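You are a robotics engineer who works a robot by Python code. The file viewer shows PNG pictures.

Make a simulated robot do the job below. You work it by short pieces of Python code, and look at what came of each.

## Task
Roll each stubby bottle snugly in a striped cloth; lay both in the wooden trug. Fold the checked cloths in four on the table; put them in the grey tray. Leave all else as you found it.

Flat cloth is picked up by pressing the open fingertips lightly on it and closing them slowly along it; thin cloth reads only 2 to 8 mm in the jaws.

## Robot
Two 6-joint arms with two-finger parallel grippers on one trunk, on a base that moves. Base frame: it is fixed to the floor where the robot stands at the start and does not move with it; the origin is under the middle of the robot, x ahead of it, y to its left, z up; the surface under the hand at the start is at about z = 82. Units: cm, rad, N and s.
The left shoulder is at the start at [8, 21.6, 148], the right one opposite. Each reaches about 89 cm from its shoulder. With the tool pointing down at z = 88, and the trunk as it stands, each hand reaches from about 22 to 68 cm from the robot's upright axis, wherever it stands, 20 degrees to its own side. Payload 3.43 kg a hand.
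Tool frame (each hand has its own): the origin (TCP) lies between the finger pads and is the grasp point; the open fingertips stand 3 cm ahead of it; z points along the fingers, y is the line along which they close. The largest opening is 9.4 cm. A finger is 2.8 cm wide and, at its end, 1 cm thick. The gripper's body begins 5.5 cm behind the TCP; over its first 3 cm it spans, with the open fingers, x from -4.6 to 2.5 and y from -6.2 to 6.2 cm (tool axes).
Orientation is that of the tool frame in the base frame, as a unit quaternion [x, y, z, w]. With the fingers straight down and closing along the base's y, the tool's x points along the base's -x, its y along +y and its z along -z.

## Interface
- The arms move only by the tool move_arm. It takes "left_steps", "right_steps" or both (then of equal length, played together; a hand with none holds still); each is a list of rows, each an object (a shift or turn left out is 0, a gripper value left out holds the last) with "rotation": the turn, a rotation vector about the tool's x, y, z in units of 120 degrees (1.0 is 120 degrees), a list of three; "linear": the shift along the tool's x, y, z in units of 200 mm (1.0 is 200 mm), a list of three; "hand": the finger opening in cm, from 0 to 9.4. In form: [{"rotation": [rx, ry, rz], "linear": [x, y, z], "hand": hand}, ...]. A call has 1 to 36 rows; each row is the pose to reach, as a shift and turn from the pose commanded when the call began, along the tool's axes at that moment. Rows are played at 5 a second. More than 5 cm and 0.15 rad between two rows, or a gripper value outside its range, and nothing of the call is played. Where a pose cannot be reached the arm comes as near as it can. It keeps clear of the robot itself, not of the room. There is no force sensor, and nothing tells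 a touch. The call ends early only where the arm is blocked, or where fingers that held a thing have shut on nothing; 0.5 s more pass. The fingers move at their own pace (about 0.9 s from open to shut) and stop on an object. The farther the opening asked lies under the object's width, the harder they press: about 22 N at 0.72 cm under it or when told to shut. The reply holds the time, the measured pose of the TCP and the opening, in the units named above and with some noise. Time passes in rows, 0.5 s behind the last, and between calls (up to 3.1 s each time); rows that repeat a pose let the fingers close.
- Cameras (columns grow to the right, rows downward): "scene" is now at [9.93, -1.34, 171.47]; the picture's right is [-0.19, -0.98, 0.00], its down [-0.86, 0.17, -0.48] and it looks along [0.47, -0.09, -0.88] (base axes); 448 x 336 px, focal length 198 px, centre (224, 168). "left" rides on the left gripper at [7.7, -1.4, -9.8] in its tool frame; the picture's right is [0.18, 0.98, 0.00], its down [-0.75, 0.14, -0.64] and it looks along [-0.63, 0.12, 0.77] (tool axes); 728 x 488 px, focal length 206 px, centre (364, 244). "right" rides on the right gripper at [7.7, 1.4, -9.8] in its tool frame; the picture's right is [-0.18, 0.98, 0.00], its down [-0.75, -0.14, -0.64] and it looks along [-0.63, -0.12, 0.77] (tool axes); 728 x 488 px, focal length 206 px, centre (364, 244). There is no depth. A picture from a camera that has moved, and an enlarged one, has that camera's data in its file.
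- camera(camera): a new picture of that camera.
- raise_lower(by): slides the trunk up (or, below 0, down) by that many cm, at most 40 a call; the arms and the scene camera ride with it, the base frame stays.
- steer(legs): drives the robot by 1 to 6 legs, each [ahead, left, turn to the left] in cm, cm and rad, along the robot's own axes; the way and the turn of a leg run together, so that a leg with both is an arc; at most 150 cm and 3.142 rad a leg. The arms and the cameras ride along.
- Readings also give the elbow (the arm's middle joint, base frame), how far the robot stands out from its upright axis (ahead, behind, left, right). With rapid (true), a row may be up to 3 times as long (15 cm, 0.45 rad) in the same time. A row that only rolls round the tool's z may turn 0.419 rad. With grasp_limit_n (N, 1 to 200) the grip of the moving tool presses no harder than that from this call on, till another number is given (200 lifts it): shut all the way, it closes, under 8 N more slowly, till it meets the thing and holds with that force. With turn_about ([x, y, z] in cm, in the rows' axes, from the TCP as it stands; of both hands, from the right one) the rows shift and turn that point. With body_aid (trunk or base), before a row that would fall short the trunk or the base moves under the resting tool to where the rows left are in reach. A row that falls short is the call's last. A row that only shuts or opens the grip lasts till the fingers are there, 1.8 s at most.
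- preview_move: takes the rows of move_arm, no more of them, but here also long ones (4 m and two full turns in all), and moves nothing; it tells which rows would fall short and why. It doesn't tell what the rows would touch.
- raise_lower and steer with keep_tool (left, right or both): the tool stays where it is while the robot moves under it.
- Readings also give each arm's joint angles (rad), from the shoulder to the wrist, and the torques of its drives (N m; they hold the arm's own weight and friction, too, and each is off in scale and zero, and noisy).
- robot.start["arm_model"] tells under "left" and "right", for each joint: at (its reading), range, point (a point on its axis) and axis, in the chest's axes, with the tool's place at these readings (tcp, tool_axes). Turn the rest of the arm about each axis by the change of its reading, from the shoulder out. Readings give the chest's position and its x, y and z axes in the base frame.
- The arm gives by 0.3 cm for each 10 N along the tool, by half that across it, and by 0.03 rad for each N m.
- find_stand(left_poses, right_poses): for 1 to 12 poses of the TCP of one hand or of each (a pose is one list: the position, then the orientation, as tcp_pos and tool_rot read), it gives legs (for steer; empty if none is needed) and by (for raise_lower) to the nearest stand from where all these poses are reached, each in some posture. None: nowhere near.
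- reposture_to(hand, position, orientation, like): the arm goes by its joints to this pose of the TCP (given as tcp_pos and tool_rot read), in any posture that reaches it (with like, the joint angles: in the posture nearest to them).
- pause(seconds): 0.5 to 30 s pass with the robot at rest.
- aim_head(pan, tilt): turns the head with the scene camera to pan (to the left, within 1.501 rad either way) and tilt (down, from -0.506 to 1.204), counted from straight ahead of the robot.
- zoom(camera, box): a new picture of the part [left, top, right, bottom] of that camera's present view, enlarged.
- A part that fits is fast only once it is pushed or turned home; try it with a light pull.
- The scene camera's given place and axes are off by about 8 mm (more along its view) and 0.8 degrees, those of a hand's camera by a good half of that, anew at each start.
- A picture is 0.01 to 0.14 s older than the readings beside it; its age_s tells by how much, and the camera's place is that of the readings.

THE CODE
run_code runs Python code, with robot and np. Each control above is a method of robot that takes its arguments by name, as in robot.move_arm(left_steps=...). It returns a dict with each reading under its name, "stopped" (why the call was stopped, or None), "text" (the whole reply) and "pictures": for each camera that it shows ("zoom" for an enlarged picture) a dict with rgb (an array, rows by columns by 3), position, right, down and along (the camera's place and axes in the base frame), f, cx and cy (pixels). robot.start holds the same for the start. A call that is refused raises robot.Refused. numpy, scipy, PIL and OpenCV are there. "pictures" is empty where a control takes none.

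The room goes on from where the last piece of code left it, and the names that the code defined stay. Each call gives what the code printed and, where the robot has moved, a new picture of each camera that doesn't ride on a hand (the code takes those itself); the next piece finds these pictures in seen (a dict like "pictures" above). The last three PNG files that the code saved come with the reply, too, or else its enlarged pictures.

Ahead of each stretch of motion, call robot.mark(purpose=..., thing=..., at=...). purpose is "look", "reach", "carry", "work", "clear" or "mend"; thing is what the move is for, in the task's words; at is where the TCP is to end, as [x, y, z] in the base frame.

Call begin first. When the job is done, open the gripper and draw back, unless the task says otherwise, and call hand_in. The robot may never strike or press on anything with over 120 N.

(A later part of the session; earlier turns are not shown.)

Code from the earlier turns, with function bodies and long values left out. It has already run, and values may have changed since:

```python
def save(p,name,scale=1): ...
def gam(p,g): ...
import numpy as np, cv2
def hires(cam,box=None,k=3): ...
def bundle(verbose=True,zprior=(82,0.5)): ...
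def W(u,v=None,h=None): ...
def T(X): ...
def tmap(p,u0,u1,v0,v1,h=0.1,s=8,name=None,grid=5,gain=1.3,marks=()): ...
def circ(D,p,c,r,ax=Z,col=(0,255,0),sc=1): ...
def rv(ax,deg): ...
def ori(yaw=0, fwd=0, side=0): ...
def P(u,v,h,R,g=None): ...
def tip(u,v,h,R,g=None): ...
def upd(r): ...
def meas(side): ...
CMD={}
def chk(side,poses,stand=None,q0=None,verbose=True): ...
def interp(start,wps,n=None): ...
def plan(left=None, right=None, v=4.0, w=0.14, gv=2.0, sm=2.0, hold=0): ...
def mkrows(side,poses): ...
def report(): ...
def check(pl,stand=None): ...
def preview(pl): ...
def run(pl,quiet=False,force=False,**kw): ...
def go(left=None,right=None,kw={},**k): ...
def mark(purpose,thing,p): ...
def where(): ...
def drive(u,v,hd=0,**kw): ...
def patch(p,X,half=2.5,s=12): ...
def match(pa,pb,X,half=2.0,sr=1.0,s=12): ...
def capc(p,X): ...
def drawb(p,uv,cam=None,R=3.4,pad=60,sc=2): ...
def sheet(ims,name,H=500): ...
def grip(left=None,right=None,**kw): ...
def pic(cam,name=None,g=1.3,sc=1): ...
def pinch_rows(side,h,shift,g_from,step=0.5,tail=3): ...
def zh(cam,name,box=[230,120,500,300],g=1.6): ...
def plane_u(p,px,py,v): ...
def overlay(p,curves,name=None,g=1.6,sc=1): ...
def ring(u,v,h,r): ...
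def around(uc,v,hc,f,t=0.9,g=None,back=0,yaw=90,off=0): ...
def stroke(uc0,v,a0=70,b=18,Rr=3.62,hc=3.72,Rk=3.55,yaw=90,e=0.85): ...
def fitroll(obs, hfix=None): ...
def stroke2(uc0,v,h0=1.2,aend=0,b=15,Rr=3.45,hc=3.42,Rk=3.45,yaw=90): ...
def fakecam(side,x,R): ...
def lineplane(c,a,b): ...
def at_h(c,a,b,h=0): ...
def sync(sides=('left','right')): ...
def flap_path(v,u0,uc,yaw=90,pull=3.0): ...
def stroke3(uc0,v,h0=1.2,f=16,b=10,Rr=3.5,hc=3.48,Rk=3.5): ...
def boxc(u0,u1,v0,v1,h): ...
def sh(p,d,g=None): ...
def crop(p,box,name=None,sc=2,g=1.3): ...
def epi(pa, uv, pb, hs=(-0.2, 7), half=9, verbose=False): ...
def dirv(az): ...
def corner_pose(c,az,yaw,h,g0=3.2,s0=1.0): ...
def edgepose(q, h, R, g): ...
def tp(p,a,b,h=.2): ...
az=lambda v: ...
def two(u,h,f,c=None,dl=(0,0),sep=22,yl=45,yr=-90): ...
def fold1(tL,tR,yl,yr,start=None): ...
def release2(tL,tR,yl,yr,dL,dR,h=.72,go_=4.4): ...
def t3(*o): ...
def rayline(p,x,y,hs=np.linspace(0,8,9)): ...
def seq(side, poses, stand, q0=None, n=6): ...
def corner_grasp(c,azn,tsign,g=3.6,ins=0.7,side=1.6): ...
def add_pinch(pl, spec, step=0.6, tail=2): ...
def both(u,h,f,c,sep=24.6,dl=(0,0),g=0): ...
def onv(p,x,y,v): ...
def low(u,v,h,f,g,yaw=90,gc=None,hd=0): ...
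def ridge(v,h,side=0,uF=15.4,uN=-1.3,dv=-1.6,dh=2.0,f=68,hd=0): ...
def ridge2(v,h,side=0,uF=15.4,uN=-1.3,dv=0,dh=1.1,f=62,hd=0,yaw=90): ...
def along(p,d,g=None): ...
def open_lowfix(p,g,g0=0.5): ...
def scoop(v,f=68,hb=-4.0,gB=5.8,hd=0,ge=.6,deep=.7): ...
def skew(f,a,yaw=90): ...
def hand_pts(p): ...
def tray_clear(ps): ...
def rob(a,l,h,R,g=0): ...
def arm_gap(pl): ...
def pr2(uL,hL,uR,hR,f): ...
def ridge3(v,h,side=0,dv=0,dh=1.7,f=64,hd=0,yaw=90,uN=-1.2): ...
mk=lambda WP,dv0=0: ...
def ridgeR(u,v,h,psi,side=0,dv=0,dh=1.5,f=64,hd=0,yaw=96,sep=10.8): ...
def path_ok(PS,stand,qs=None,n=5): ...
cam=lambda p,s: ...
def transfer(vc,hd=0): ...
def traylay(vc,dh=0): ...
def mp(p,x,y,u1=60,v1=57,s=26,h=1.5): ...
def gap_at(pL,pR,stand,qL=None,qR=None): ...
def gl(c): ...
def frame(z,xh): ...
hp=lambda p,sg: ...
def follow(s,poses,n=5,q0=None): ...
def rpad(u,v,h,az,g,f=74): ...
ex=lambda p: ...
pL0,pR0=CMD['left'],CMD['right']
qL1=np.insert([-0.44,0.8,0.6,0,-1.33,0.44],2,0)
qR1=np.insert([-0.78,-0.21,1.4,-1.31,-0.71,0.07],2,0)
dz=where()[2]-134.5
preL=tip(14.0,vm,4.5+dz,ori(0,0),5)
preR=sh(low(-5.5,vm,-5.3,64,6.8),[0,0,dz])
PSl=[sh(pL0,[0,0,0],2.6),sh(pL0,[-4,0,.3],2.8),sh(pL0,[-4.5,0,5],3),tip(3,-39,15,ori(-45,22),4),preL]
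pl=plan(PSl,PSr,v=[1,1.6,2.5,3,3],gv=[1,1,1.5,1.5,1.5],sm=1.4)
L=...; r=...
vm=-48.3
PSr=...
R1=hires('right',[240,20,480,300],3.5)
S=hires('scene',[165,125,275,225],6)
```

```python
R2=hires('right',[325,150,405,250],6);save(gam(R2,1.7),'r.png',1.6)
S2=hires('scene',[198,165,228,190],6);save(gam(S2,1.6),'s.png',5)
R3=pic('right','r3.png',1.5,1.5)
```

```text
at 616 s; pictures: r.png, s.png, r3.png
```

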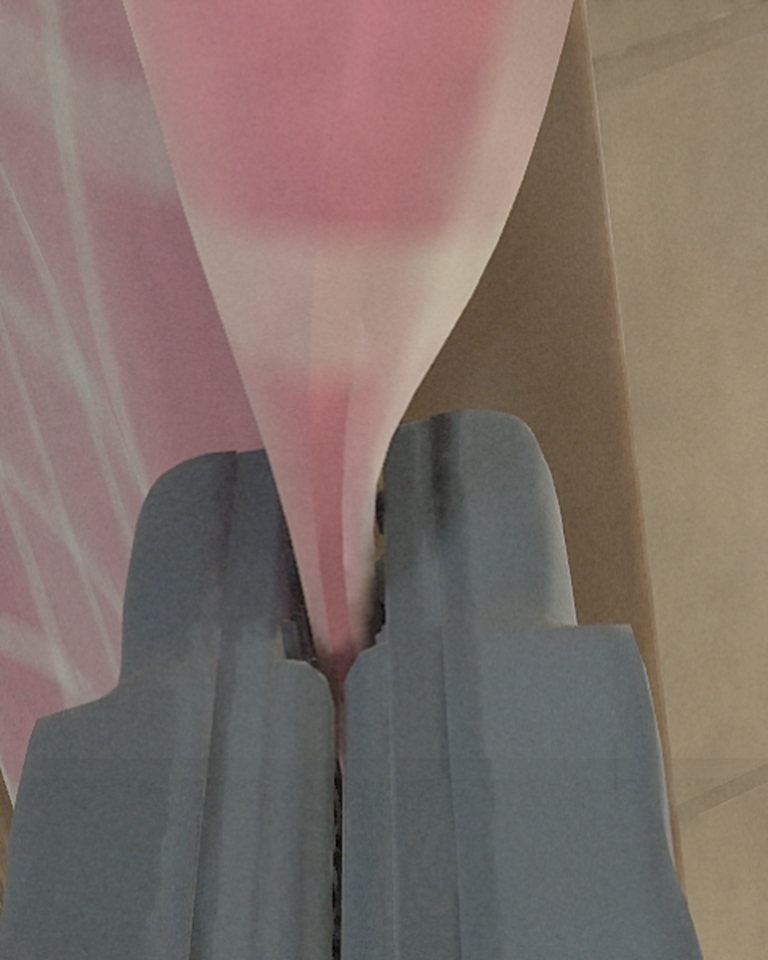

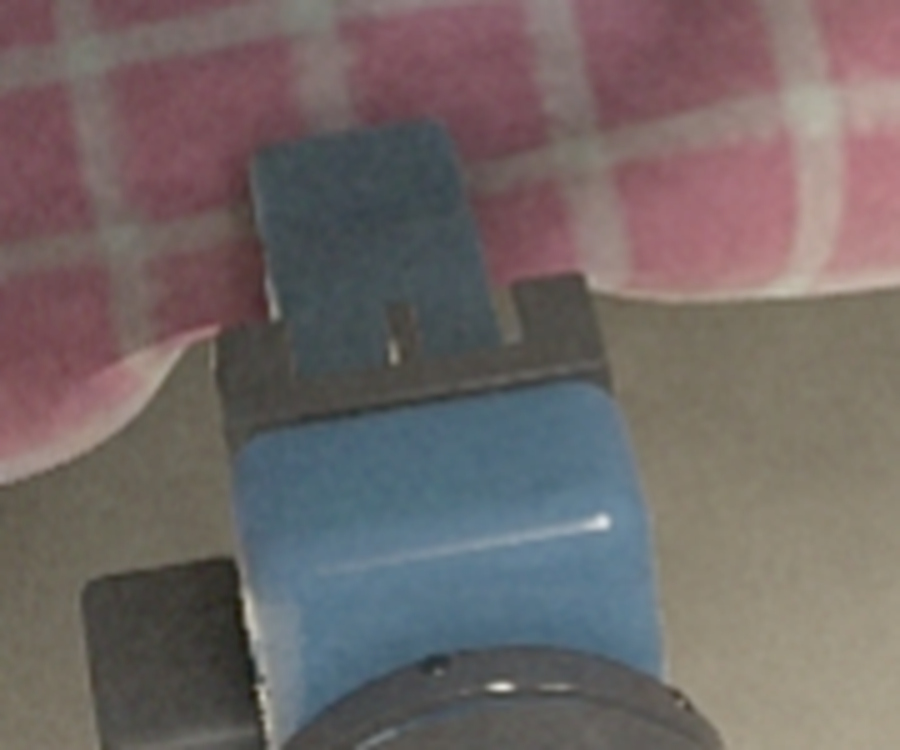

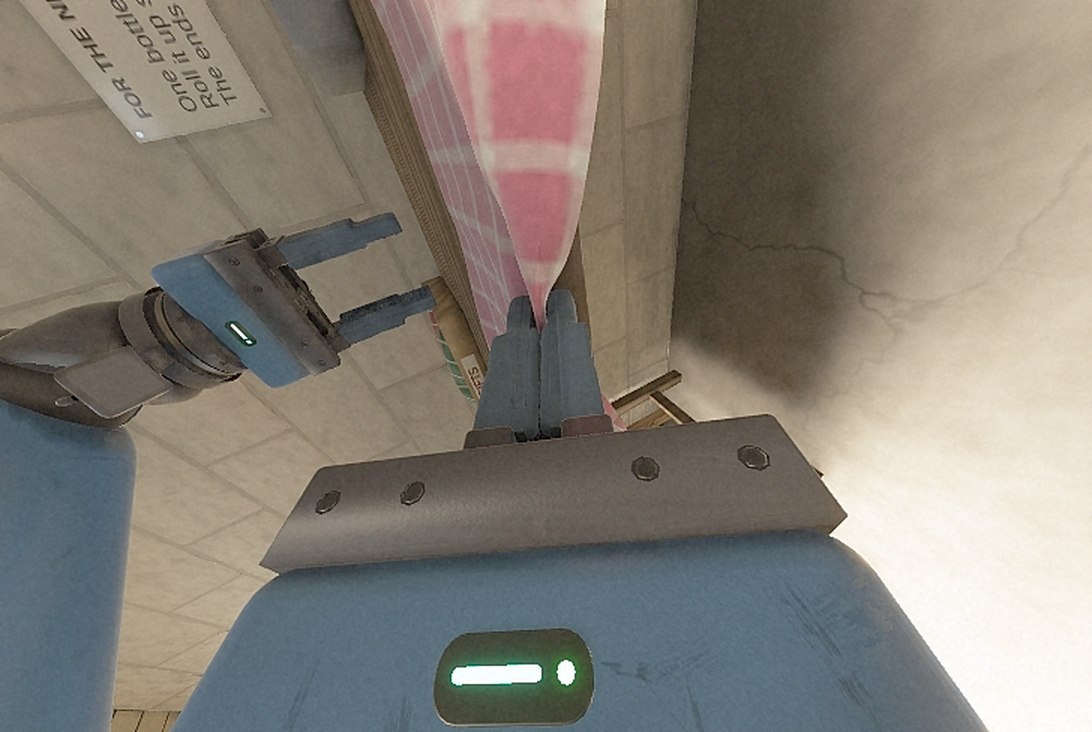

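```python
mark('mend','pink checked cloth',low(-2.4,vm,-.6,64,2.6)[0])
go(None,[low(-1.45,vm,.1,64,2.4),low(-2.5,vm,-.8,64,2.8)],v=[1,.7],gv=1,sm=1,hold=1)
R2=hires('right',[290,100,450,260],6);save(gam(R2,1.6),'r.png',1)
S2=hires('scene',[198,165,228,190],6);save(gam(S2,1.6),'s.png',5)
```

```text
right 7 rows; max err 0.01 min margin 0.80 min elbow h 17 max dq 0.02 q end [-0.72 -0.26  1.75 -0.99 -0.78 -0.38]
clock 617.3
left tcp [ 13.95 -48.39   7.52] d [-0.01  0.05 -0.13] drot [0. 0. 0.] grip 4.9 tq [-2.1, 19.54, -0.26, 7.42, 0.07, -0.06, 0.03]
right tcp [ -4.64 -48.29   1.64] d [-0.06  0.01 -0.13] drot [-0.1  0.  -0.1] grip 2.72 tq [-0.04, 4.23, 1.86, 8.01, -0.93, 0.14, -0.1]
at 617 s; pictures: scene, r.png, s.png
```

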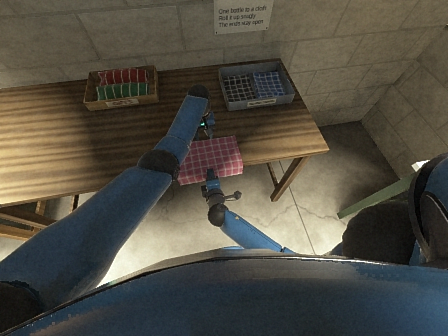

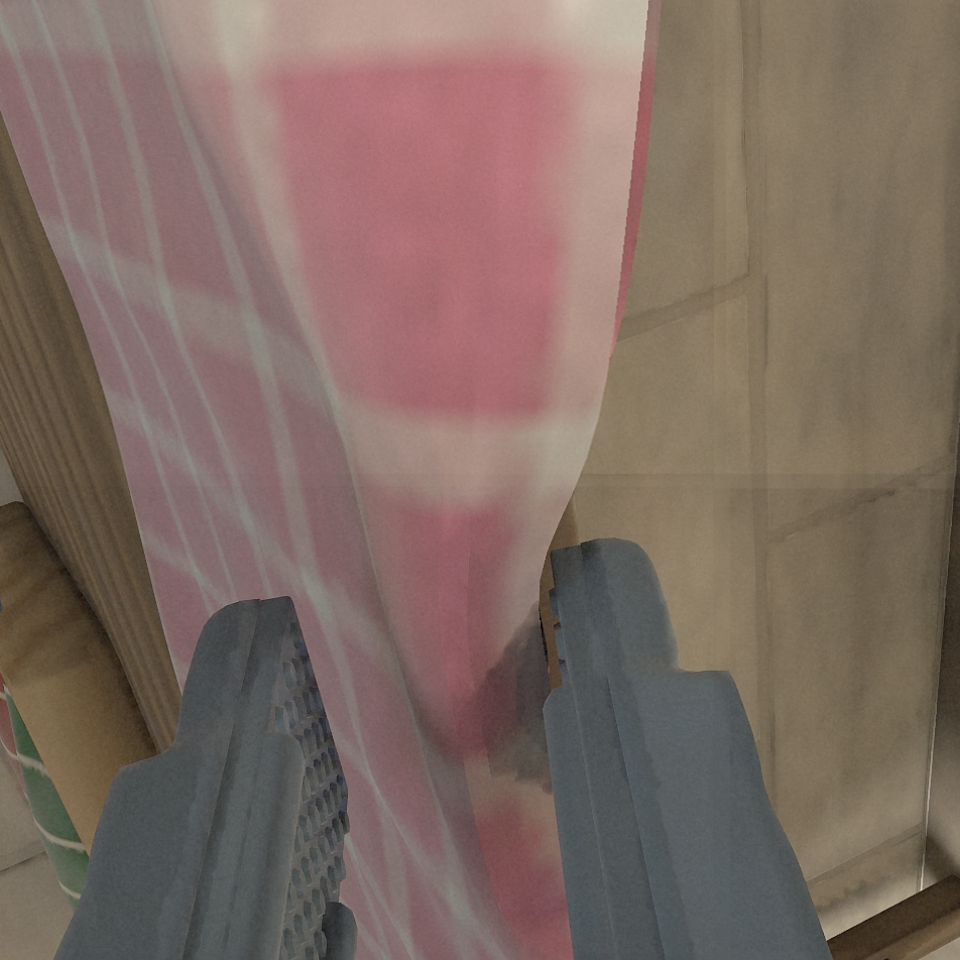

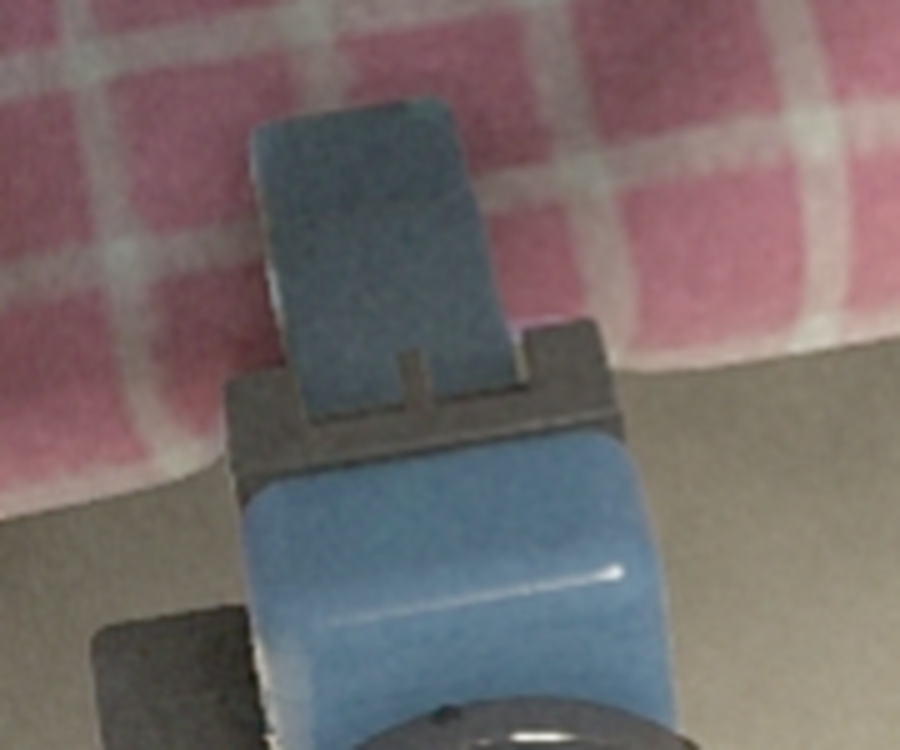

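```python
go(None,[low(-3.4,vm,-1.4,64,3.6),low(-3.0,vm,-4.0,64,6.0),low(-1.4,vm,-5.8,64,7.7),low(.7,vm,-5.8,64,7.7)],v=[1.2,2,2,1.6],gv=1.6,sm=1.2)
R1=hires('right',[200,20,480,300],3.5)
g=[[[u,vm,h] for u in (-4,1)] for h in (-5,-4,-3,-2,-1,0,1)]+[[[u,vm,h] for h in (-5,1)] for u in (-4,-3,-2,-1,0,1)]
overlay(R1,g,'r.png',1.4)
S=hires('scene',[165,125,275,225],6);tmap(S,-8,24,-68,-28,0.3,24,'s.png',5,1.6)
```

```text
right 6 rows; max err 0.01 min margin 0.81 min elbow h 16 max dq 0.06 q end [-0.62 -0.15  1.57 -1.02 -0.66 -0.36]
clock 619.1
left tcp [ 13.94 -48.4    7.52] d [-0.02  0.04 -0.13] drot [0. 0. 0.] grip 4.9 tq [-2.17, 20.02, -0.26, 7.12, 0.06, -0.11, -0.04]
right tcp [ -0.31 -48.3   -1.17] d [ 0.    0.   -0.15] drot [ 0.   0.1 -0.1] grip 7.79 tq [-0.27, 6.53, 1.88, 7.78, -0.87, 0.05, -0.07]
at 620 s; pictures: scene, r.png, s.png
```

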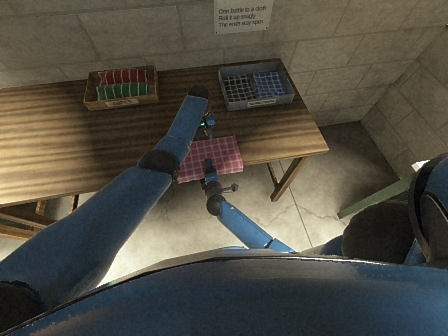

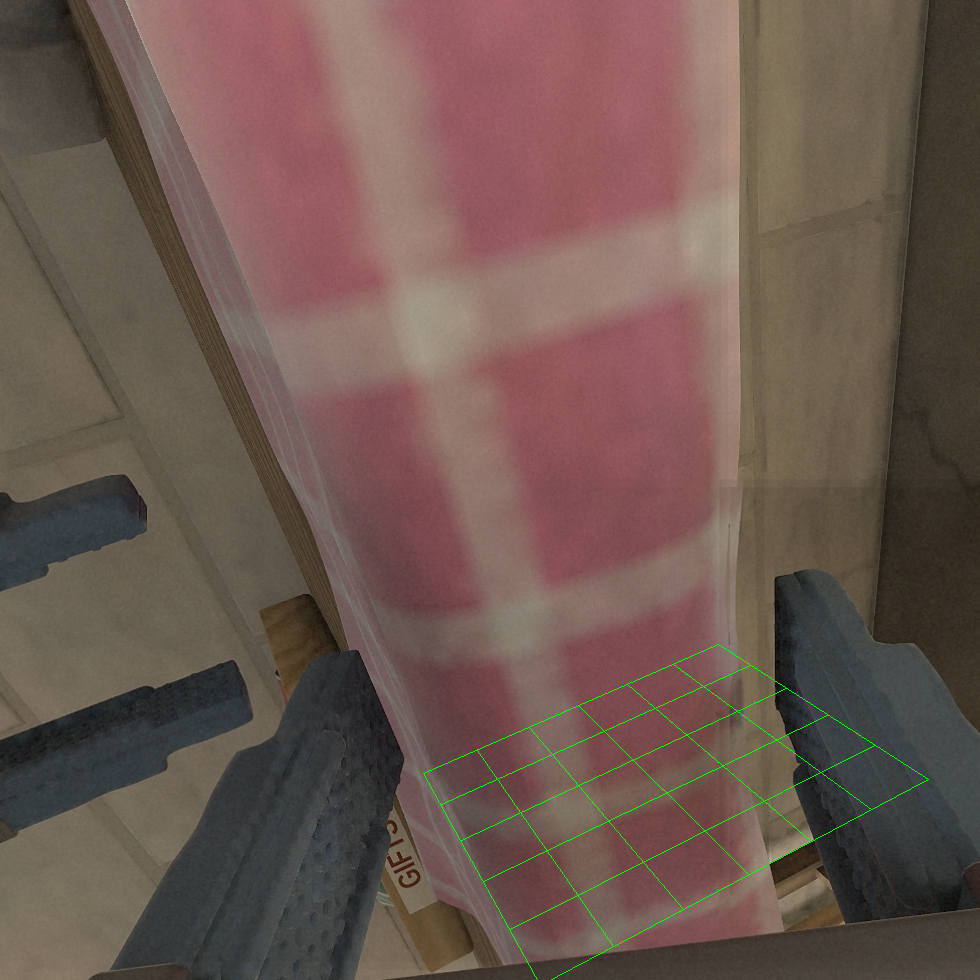

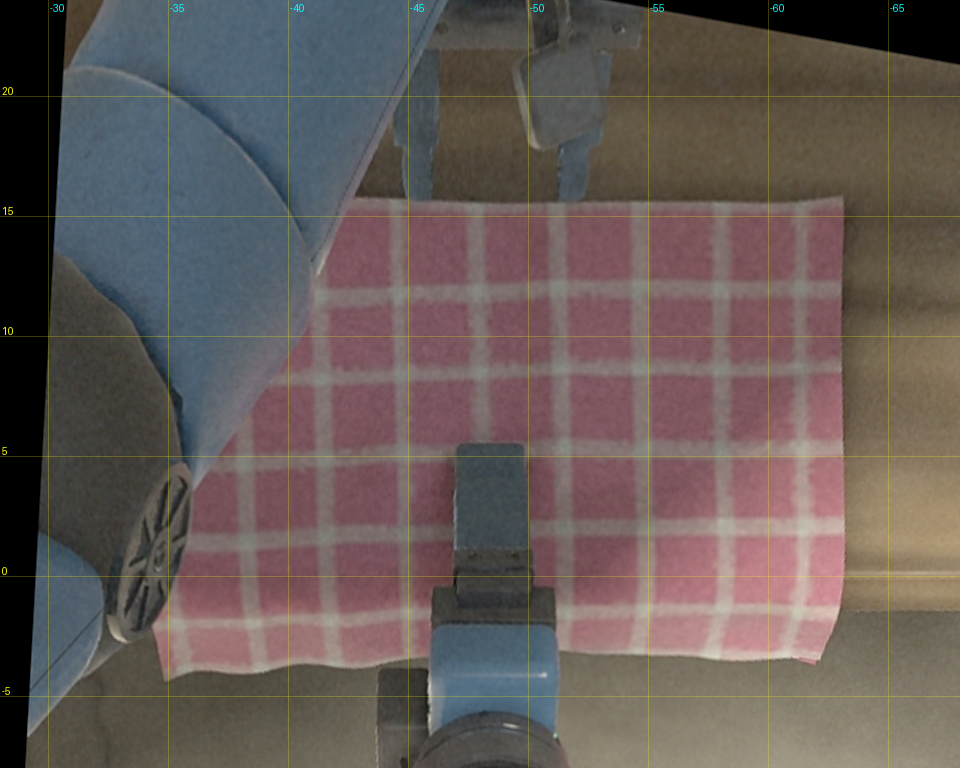

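```python
PSr=[low(1.5,vm,-5.8,64,7.7),low(1.3,vm,-5.25,64,7.4),low(.25,vm,-4.75,64,6.8),low(-.95,vm,-3.85,64,6),low(-1.85,vm,-2.55,64,4.8),low(-2.35,vm,-.9,64,3.2)]
go(None,PSr,v=[1.2,.7,.8,.8,.8,.8],gv=1.2,sm=1.0,hold=1)
R2=hires('right',[290,100,450,260],6);save(gam(R2,1.6),'r.png',1)
S2=hires('scene',[198,165,228,190],6);save(gam(S2,1.6),'s.png',5)
```

```text
right 11 rows; max err 0.01 min margin 0.81 min elbow h 16 max dq 0.03 q end [-0.72 -0.26  1.75 -0.99 -0.78 -0.39]
clock 622.6
left tcp [ 13.95 -48.4    7.49] d [-0.01  0.04 -0.16] drot [0. 0. 0.] grip 4.9 tq [-2.14, 19.88, -0.52, 7.27, 0.03, -0.13, 0.02]
right tcp [ -4.37 -48.24   1.78] d [-0.03  0.06 -0.07] drot [-0.   0.2 -0. ] grip 3.16 tq [-0.1, 4.39, 1.88, 7.49, -1.03, 0.12, -0.05]
at 623 s; pictures: scene, r.png, s.png
```

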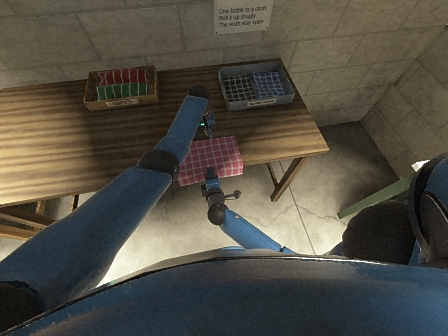

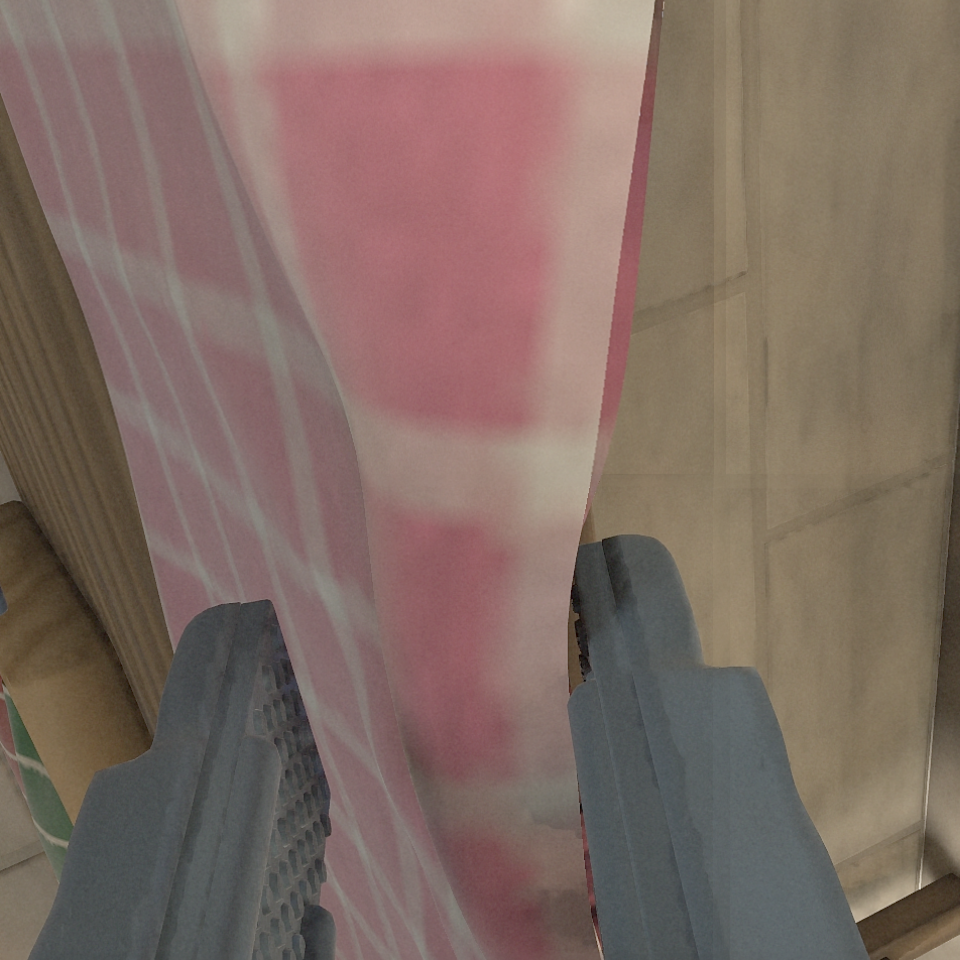

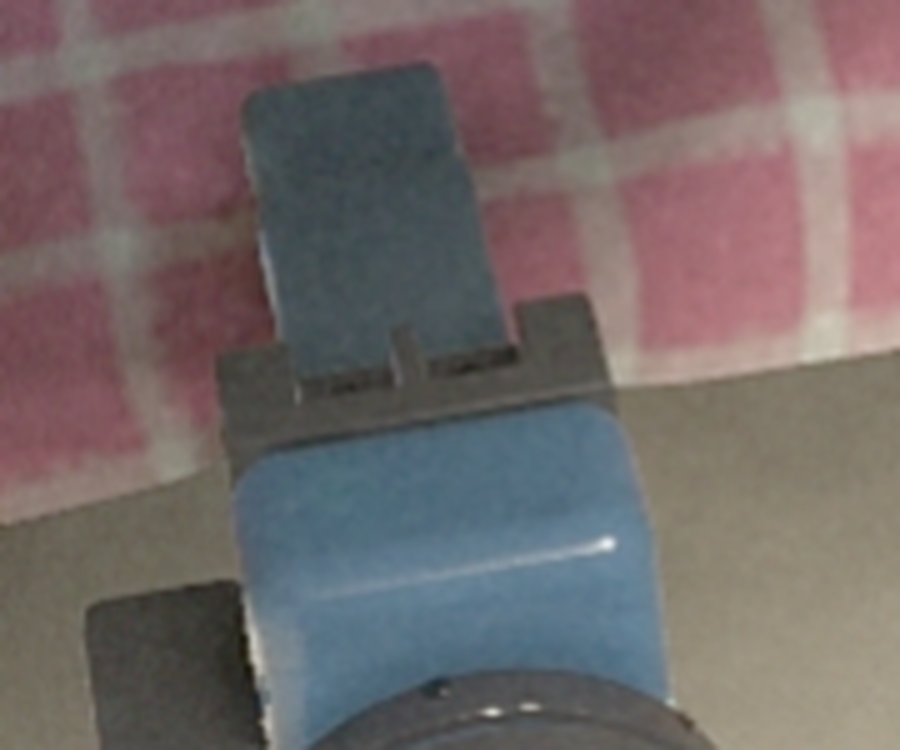

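```python
mark('reach','pink checked cloth',(13.5,-47.8,3.3))
pl=plan([tip(13.6,-47.9,2.2,ori(0,0),5),tip(13.5,-47.8,.33,ori(0,0),5)],[low(-2.45,vm,-.75,64,1.6),low(-2.5,vm,-.7,64,.35,gc=0)],v=[1.2,.7],gv=.7,sm=1.0,hold=1)
pl=add_pinch(pl,{'left':(3.33,(0,0,0),5)},.5,3)
run(pl,grasp_limit_n=18)
R2=hires('right',[290,100,450,260],6);save(gam(R2,1.6),'r.png',1)
L1=hires('left',[200,20,560,290],3);save(gam(L1,1.5),'l.png')
S=hires('scene',[165,125,275,225],6);tmap(S,-8,24,-68,-28,0.3,24,'s.png',5,1.6)
```

```text
left 20 rows; max err 0.00 min margin 0.43 min elbow h 33 max dq 0.05 q end [-0.43  0.91  0.47  0.   -1.38  0.43]
right 20 rows; max err 0.00 min margin 0.82 min elbow h 17 max dq 0.01 q end [-0.74 -0.26  1.73 -1.03 -0.78 -0.33]
clock 629.8
left tcp [ 13.51 -47.81   3.53] d [ 0.01 -0.01  0.2 ] drot [ 0.1  0.1 -0. ] grip 0.44 tq [-1.14, 16.8, -0.58, 5.76, -0.24, 0.11, 0.01]
right tcp [ -5.18 -48.27   0.72] d [-0.06  0.03 -0.05] drot [ 0.   0.1 -0.1] grip 1.33 tq [-0.02, 3.43, 1.89, 7.31, -0.81, 0.03, -0.08]
at 630 s; pictures: scene, r.png, l.png, s.png
```

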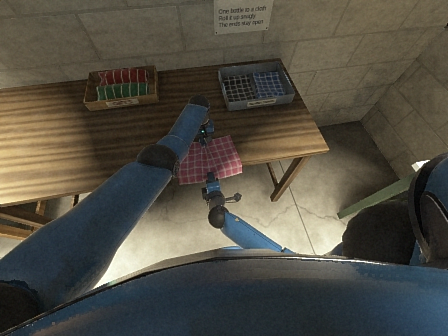

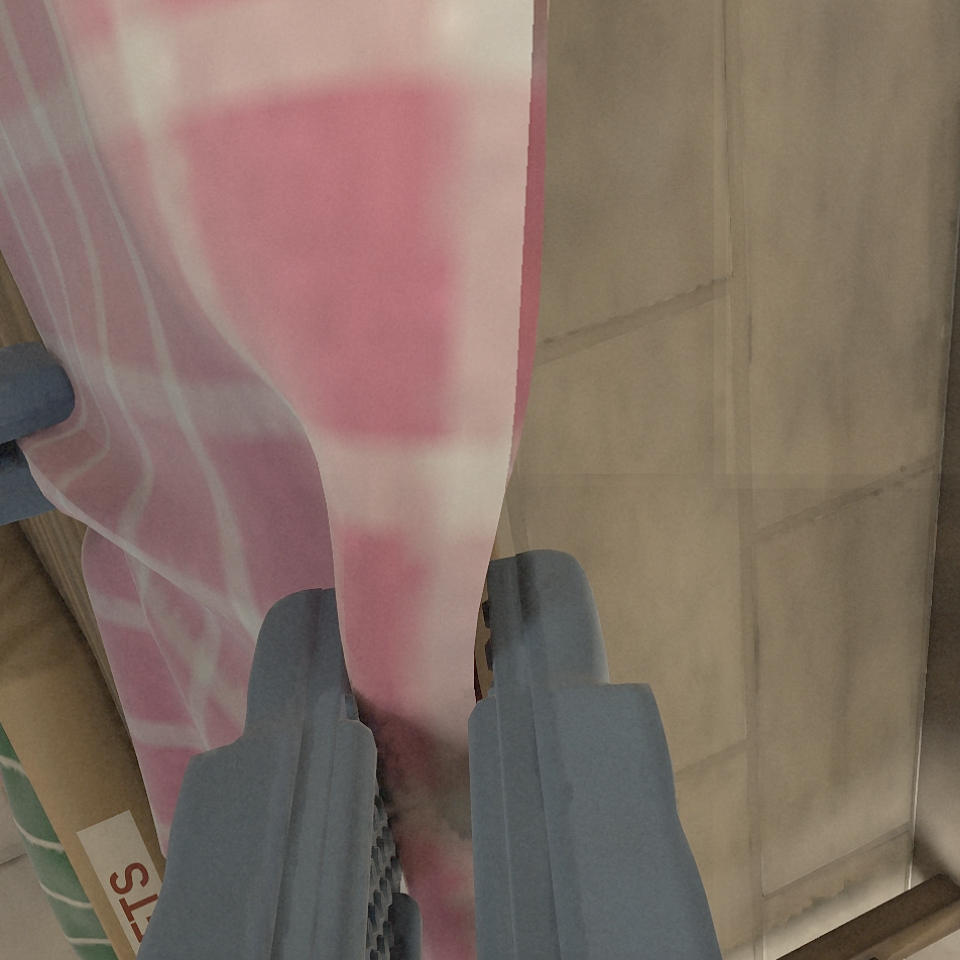

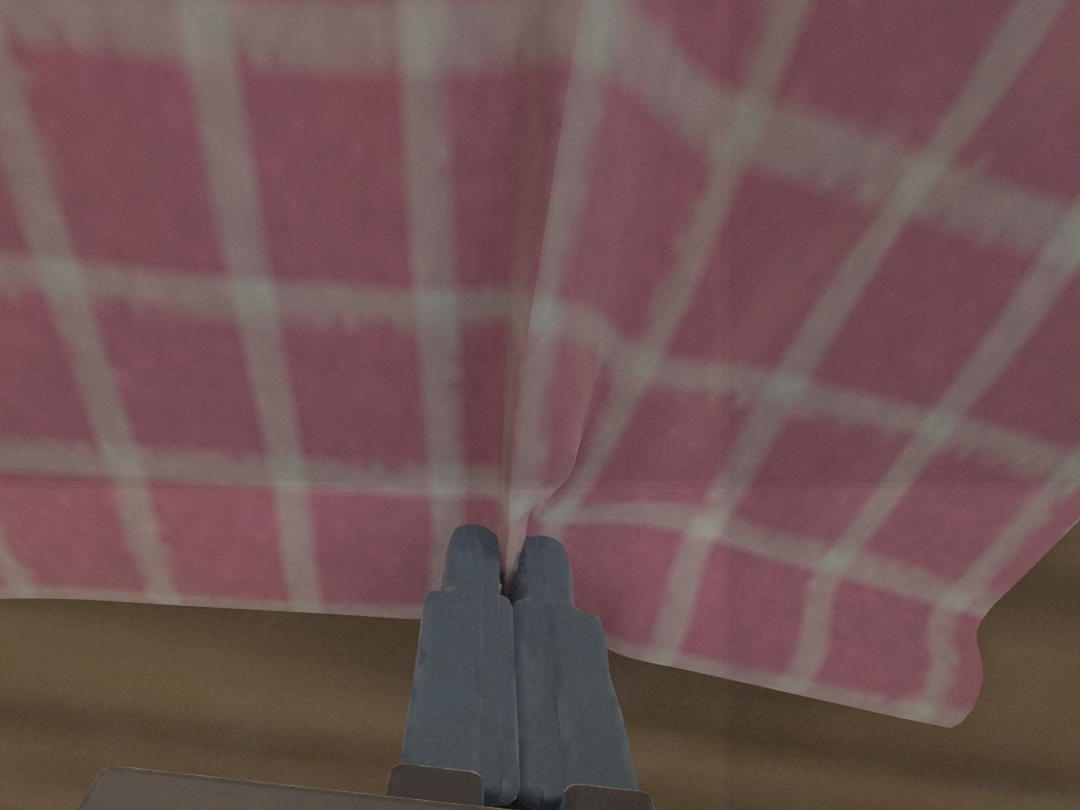

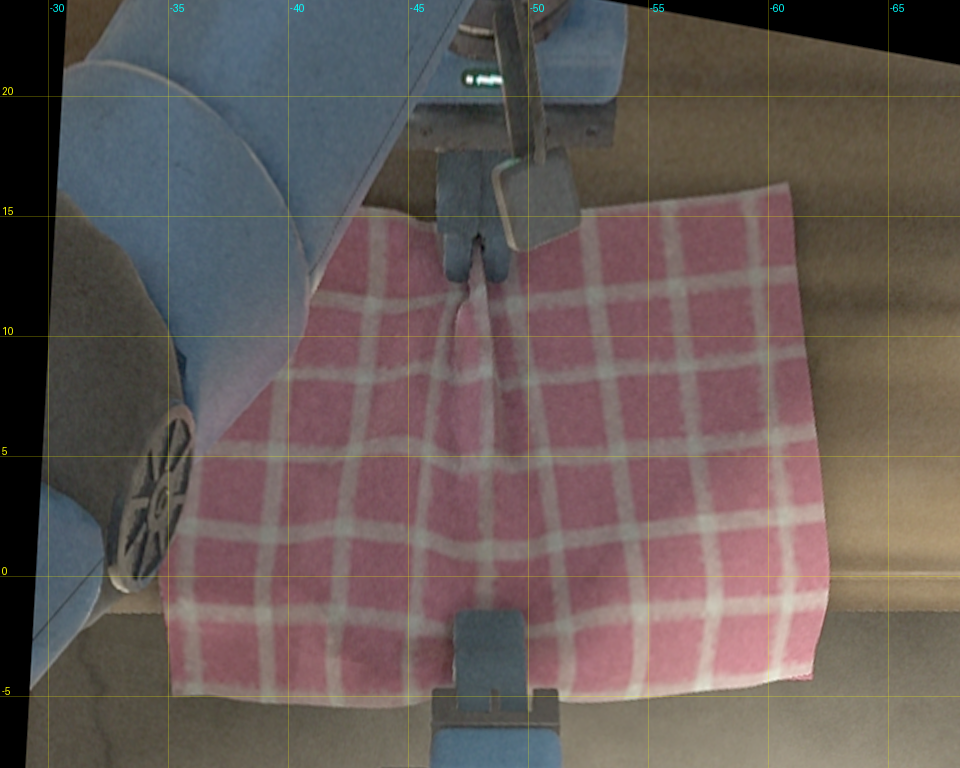

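```python
p=CMD['right'];Rr=p[1];y=Rr[:,1]*np.sign(Rr[2,1])
mark('mend','pink checked cloth',p[0])
a1=(p[0]+y*.1,Rr,1.7);a2=along(a1,-.9,1.4);a3=(along(a2,-.25)[0]+y*.3,Rr,0)
go(None,[a1,a1,a2,a3],v=.45,gv=[2,.01,.3,.45],sm=1.0,hold=3)
R2=hires('right',[290,100,450,260],6);save(gam(R2,1.6),'r.png',1)
S=hires('scene',[165,125,275,225],6);tmap(S,-8,24,-68,-28,0.3,24,'s.png',5,1.6)
```

```text
right 10 rows; max err 0.00 min margin 0.80 min elbow h 17 max dq 0.01 q end [-0.76 -0.29  1.77 -1.02 -0.81 -0.34]
clock 632.0
left tcp [ 13.52 -47.81   3.53] d [ 0.02 -0.01  0.2 ] drot [ 0.1  0.1 -0. ] grip 0.44 tq [-1.01, 17.0, -0.16, 5.51, -0.14, 0.03, 0.0]
right tcp [ -6.02 -48.19   1.46] d [-0.04  0.11 -0.18] drot [ 0.  -0.1 -0.1] grip 0.31 tq [0.03, 3.85, 1.85, 7.62, -1.03, 0.09, -0.08]
at 632 s; pictures: scene, r.png, s.png
```

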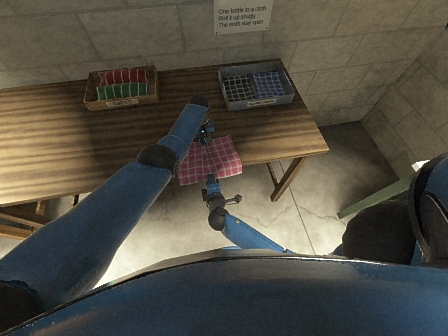

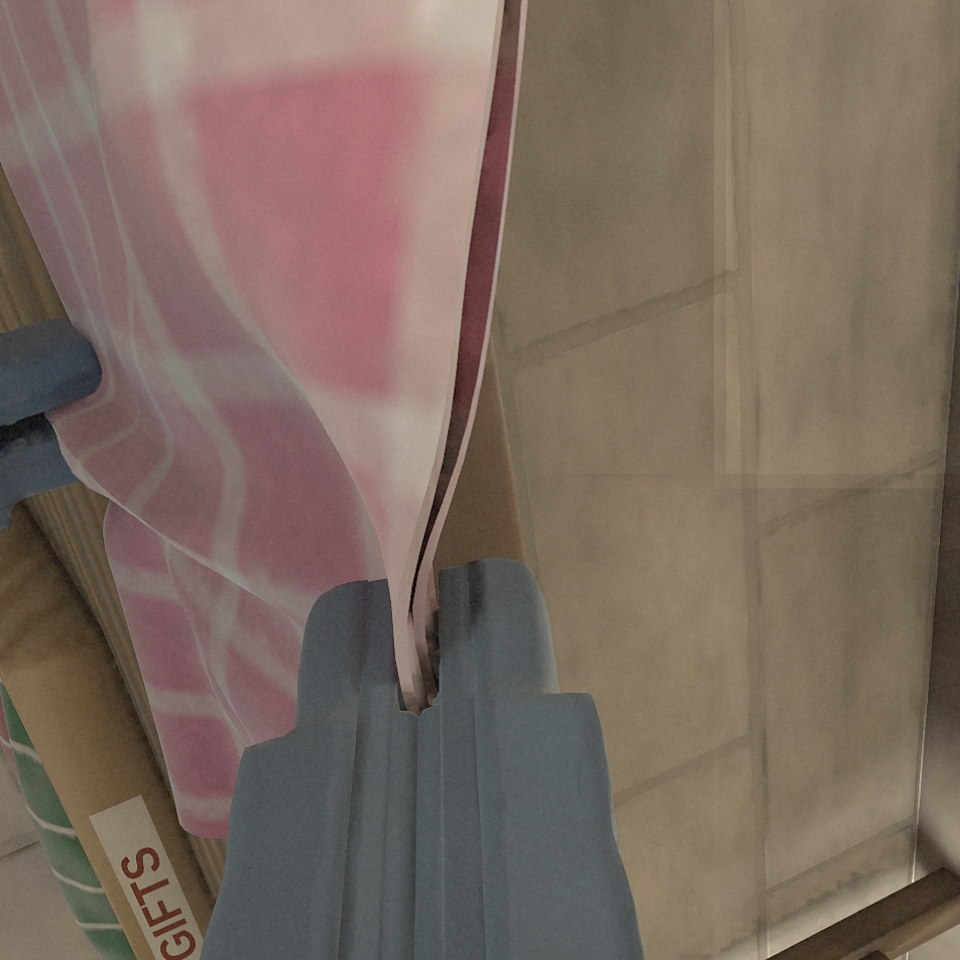

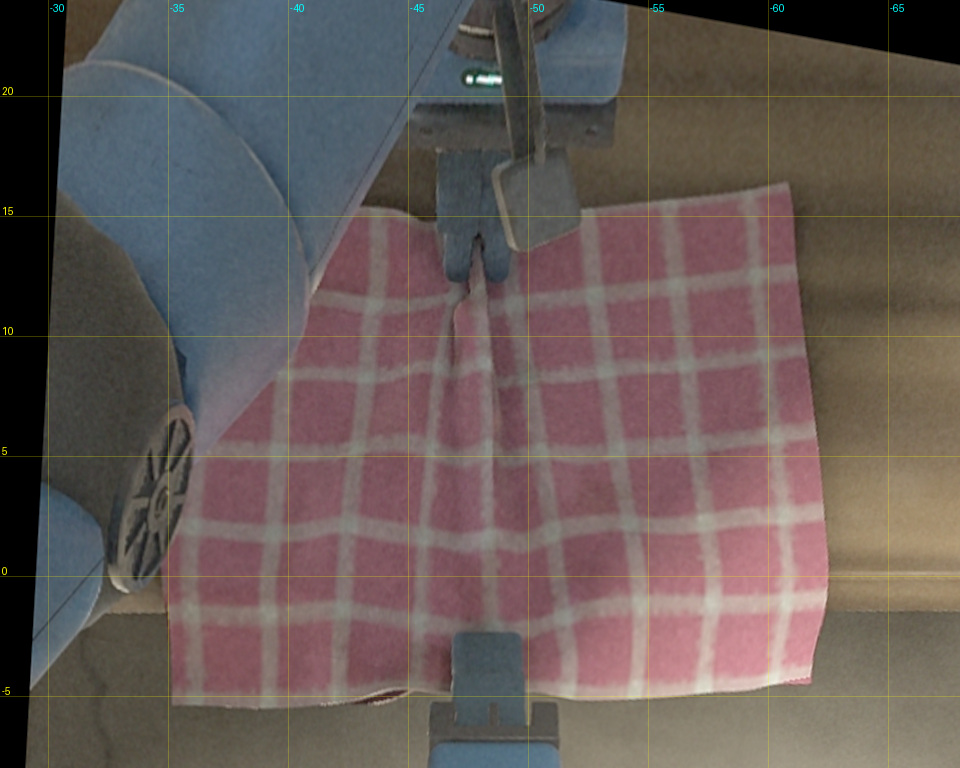

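```python
PS=[ridge2(-47.9,4,0,13.5,-3.15,-.35,1.2,64,0,90),ridge2(-48.3,14.0,0,13.5,-3.15,-.2,1.6,64,0,92)]
pl=plan([p[0] for p in PS],[p[1] for p in PS],v=[1.4,2.0]);check(pl)
r=robot.preview_move(**{s+'_steps':mkrows(s,ps[:36]) for s,ps in pl.items()});print(r['text'][:500])
if 'every row' in r['text']:
    mark('work','pink checked cloth',(15.7,-27,4))
    run(pl)
    u0,v0,_,h0=where();drive(u0+3.8,v0,h0)
    print(CMD['left'][0]+3*CMD['left'][1][:,2],CMD['right'][0]+3*CMD['right'][1][:,2])
    S=hires('scene',[165,115,265,215],6);save(gam(S,1.5),'s.png',1.5)
    L=pic('left','l.png',1.5,1.4);R_=pic('right','r.png',1.5,1.4)
```

```text
left 11 rows; max err 0.00 min margin 0.16 min elbow h 32 max dq 0.07 q end [-0.44  0.87  0.98  0.   -1.85  0.44]
right 11 rows; max err 0.01 min margin 0.33 min elbow h 17 max dq 0.06 q end [-0.75 -0.27  2.24 -0.74 -1.12 -0.84]
every row is in reach
left 11 rows; max err 0.00 min margin 0.16 min elbow h 32 max dq 0.07 q end [-0.44  0.87  0.98  0.   -1.85  0.44]
right 11 rows; max err 0.01 min margin 0.33 min elbow h 17 max dq 0.06 q end [-0.75 -0.27  2.24 -0.74 -1.12 -0.84]
clock 634.5
left tcp [ 13.46 -48.28  16.82] d [-0.04  0.02 -0.18] drot [ 0.4  0.2 -0. ] grip 0.41 tq [-2.39, 19.94, -0.6, 6.74, -0.01, -0.11, 0.09]
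right tcp [ -5.86 -48.42  16.73] d [-0.01  0.08 -0.19] drot [ 0.3  0.  -0.3] grip 0.31 tq [0.21, 4.34, 1.82, 8.04, -0.95, 0.35, -0.13]
stopped None now [-46.24 -43.61 134.53  -0.14] [69.0, 39.0, 34.0, 38.0]
[ 17.46 -48.3   13.79] [  0.82 -48.42  15.44]
at 637 s; pictures: scene, s.png, l.png, r.png
```

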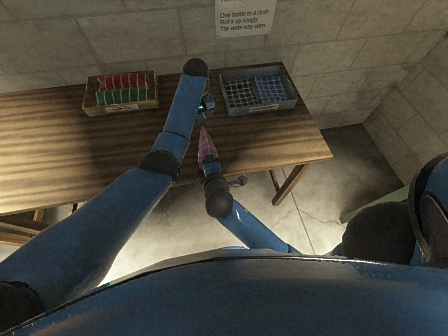

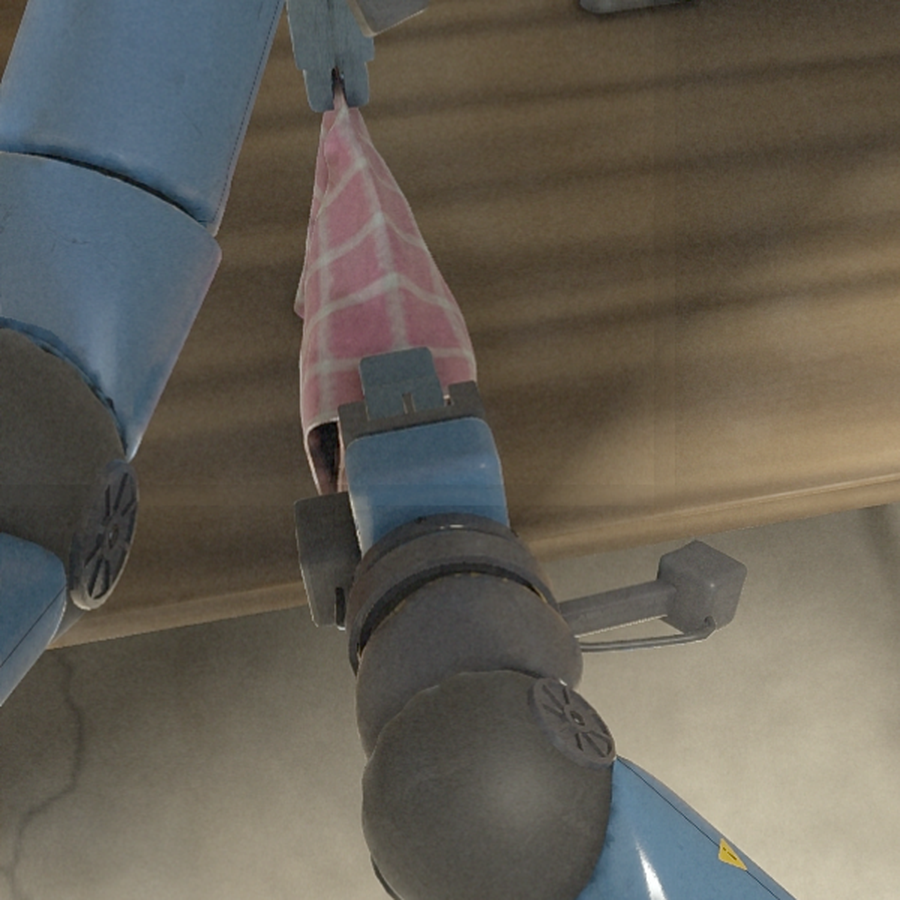

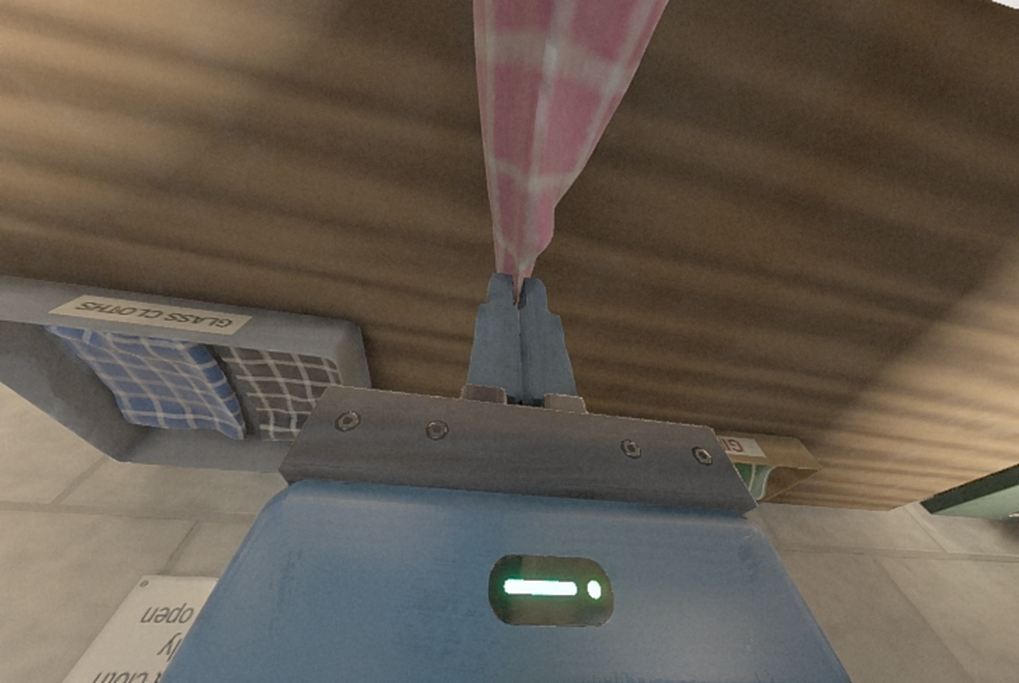

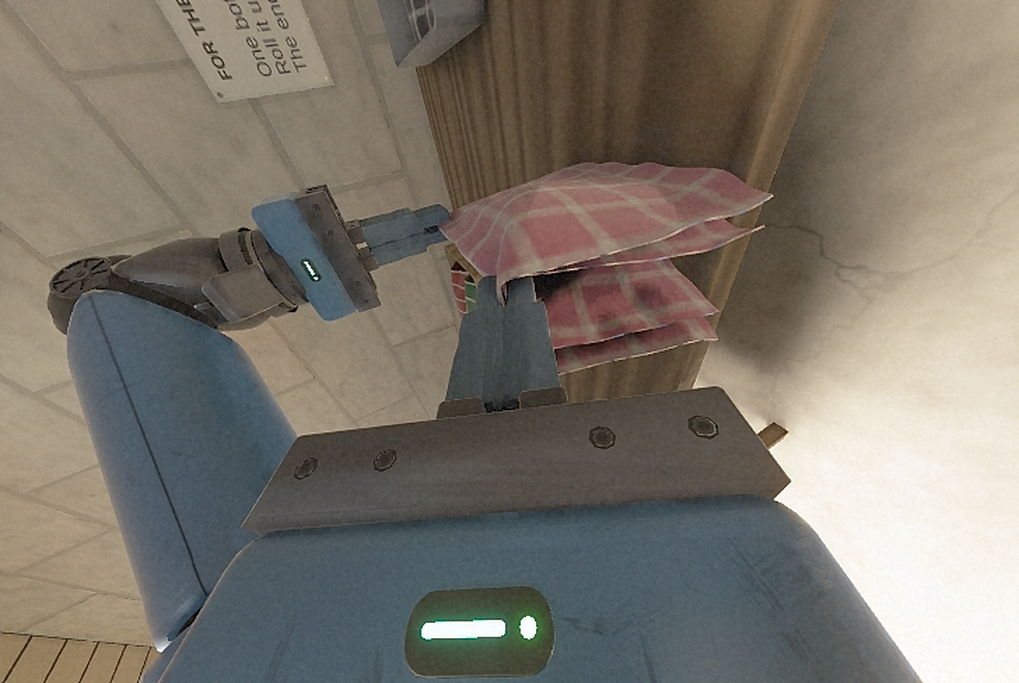

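```python
WP1=[(-45.8,12.6,-7,17.4,.75,0,1.5,64,2,101),(-43.2,9.8,-18,17.2,.55,.1,1.2,63,5,120)]
WP2=[(-30.8,5.3,-35,16.5,-.15,.4,.8,60,11,152),(-27,1.8,-44,16.0,-.65,.6,.45,58,14,168)]
PS=mk(WP1)+mk(WP2,-8)
pl=plan([p[0] for p in PS],[p[1] for p in PS],v=1.8,w=0.13)
check(pl);print(min(arm_gap(pl)))
r=robot.preview_move(**{s+'_steps':mkrows(s,ps[:36]) for s,ps in pl.items()});print(r['text'][:500])
if 'every row' in r['text']:
    PS=mk(WP1);go([p[0] for p in PS],[p[1] for p in PS],v=1.6,w=0.13,kw=dict(quiet=True))
    u0,v0,_,h0=where();drive(u0,v0+8,h0)
    print(CMD['left'][0]+3*CMD['left'][1][:,2],CMD['right'][0]+3*CMD['right'][1][:,2])
    S=hires('scene',[165,115,265,215],6);save(gam(S,1.5),'s.png',1.5)
    R1=hires('right',[300,60,620,300],3.5)
    overlay(R1,[[[0.2,v,0] for v in np.arange(-60,-20,2.)]]+[[[u,v,0] for v in np.arange(-50,-25,2.)] for u in (5,10,15,20)]+[[[u,v,0] for u in (0,20)] for v in (-35,-40,-45)],'r.png',1.6)
```

```text
left 15 rows; max err 0.01 min margin 0.16 min elbow h 24 max dq 0.07 q end [ 0.07  0.58  0.93  0.77 -1.57 -0.09]
right 15 rows; max err 0.00 min margin 0.34 min elbow h 16 max dq 0.11 q end [-0.96 -0.1   1.74 -0.77 -0.92 -1.97]
16.6
every row is in reach
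left 7 rows; max err 0.01 min margin 0.16 min elbow h 27 max dq 0.07 q end [-0.24  0.68  1.17  0.31 -1.76  0.32]
right 7 rows; max err 0.00 min margin 0.34 min elbow h 17 max dq 0.10 q end [-0.85 -0.22  2.07 -0.79 -1.04 -1.23]
stopped None now [-46.39 -35.54 134.54  -0.25] [68.0, 39.0, 37.0, 37.0]
[ 17.1  -35.28   9.84] [  0.46 -35.16  11.08]
at 641 s; pictures: scene, s.png, r.png
```

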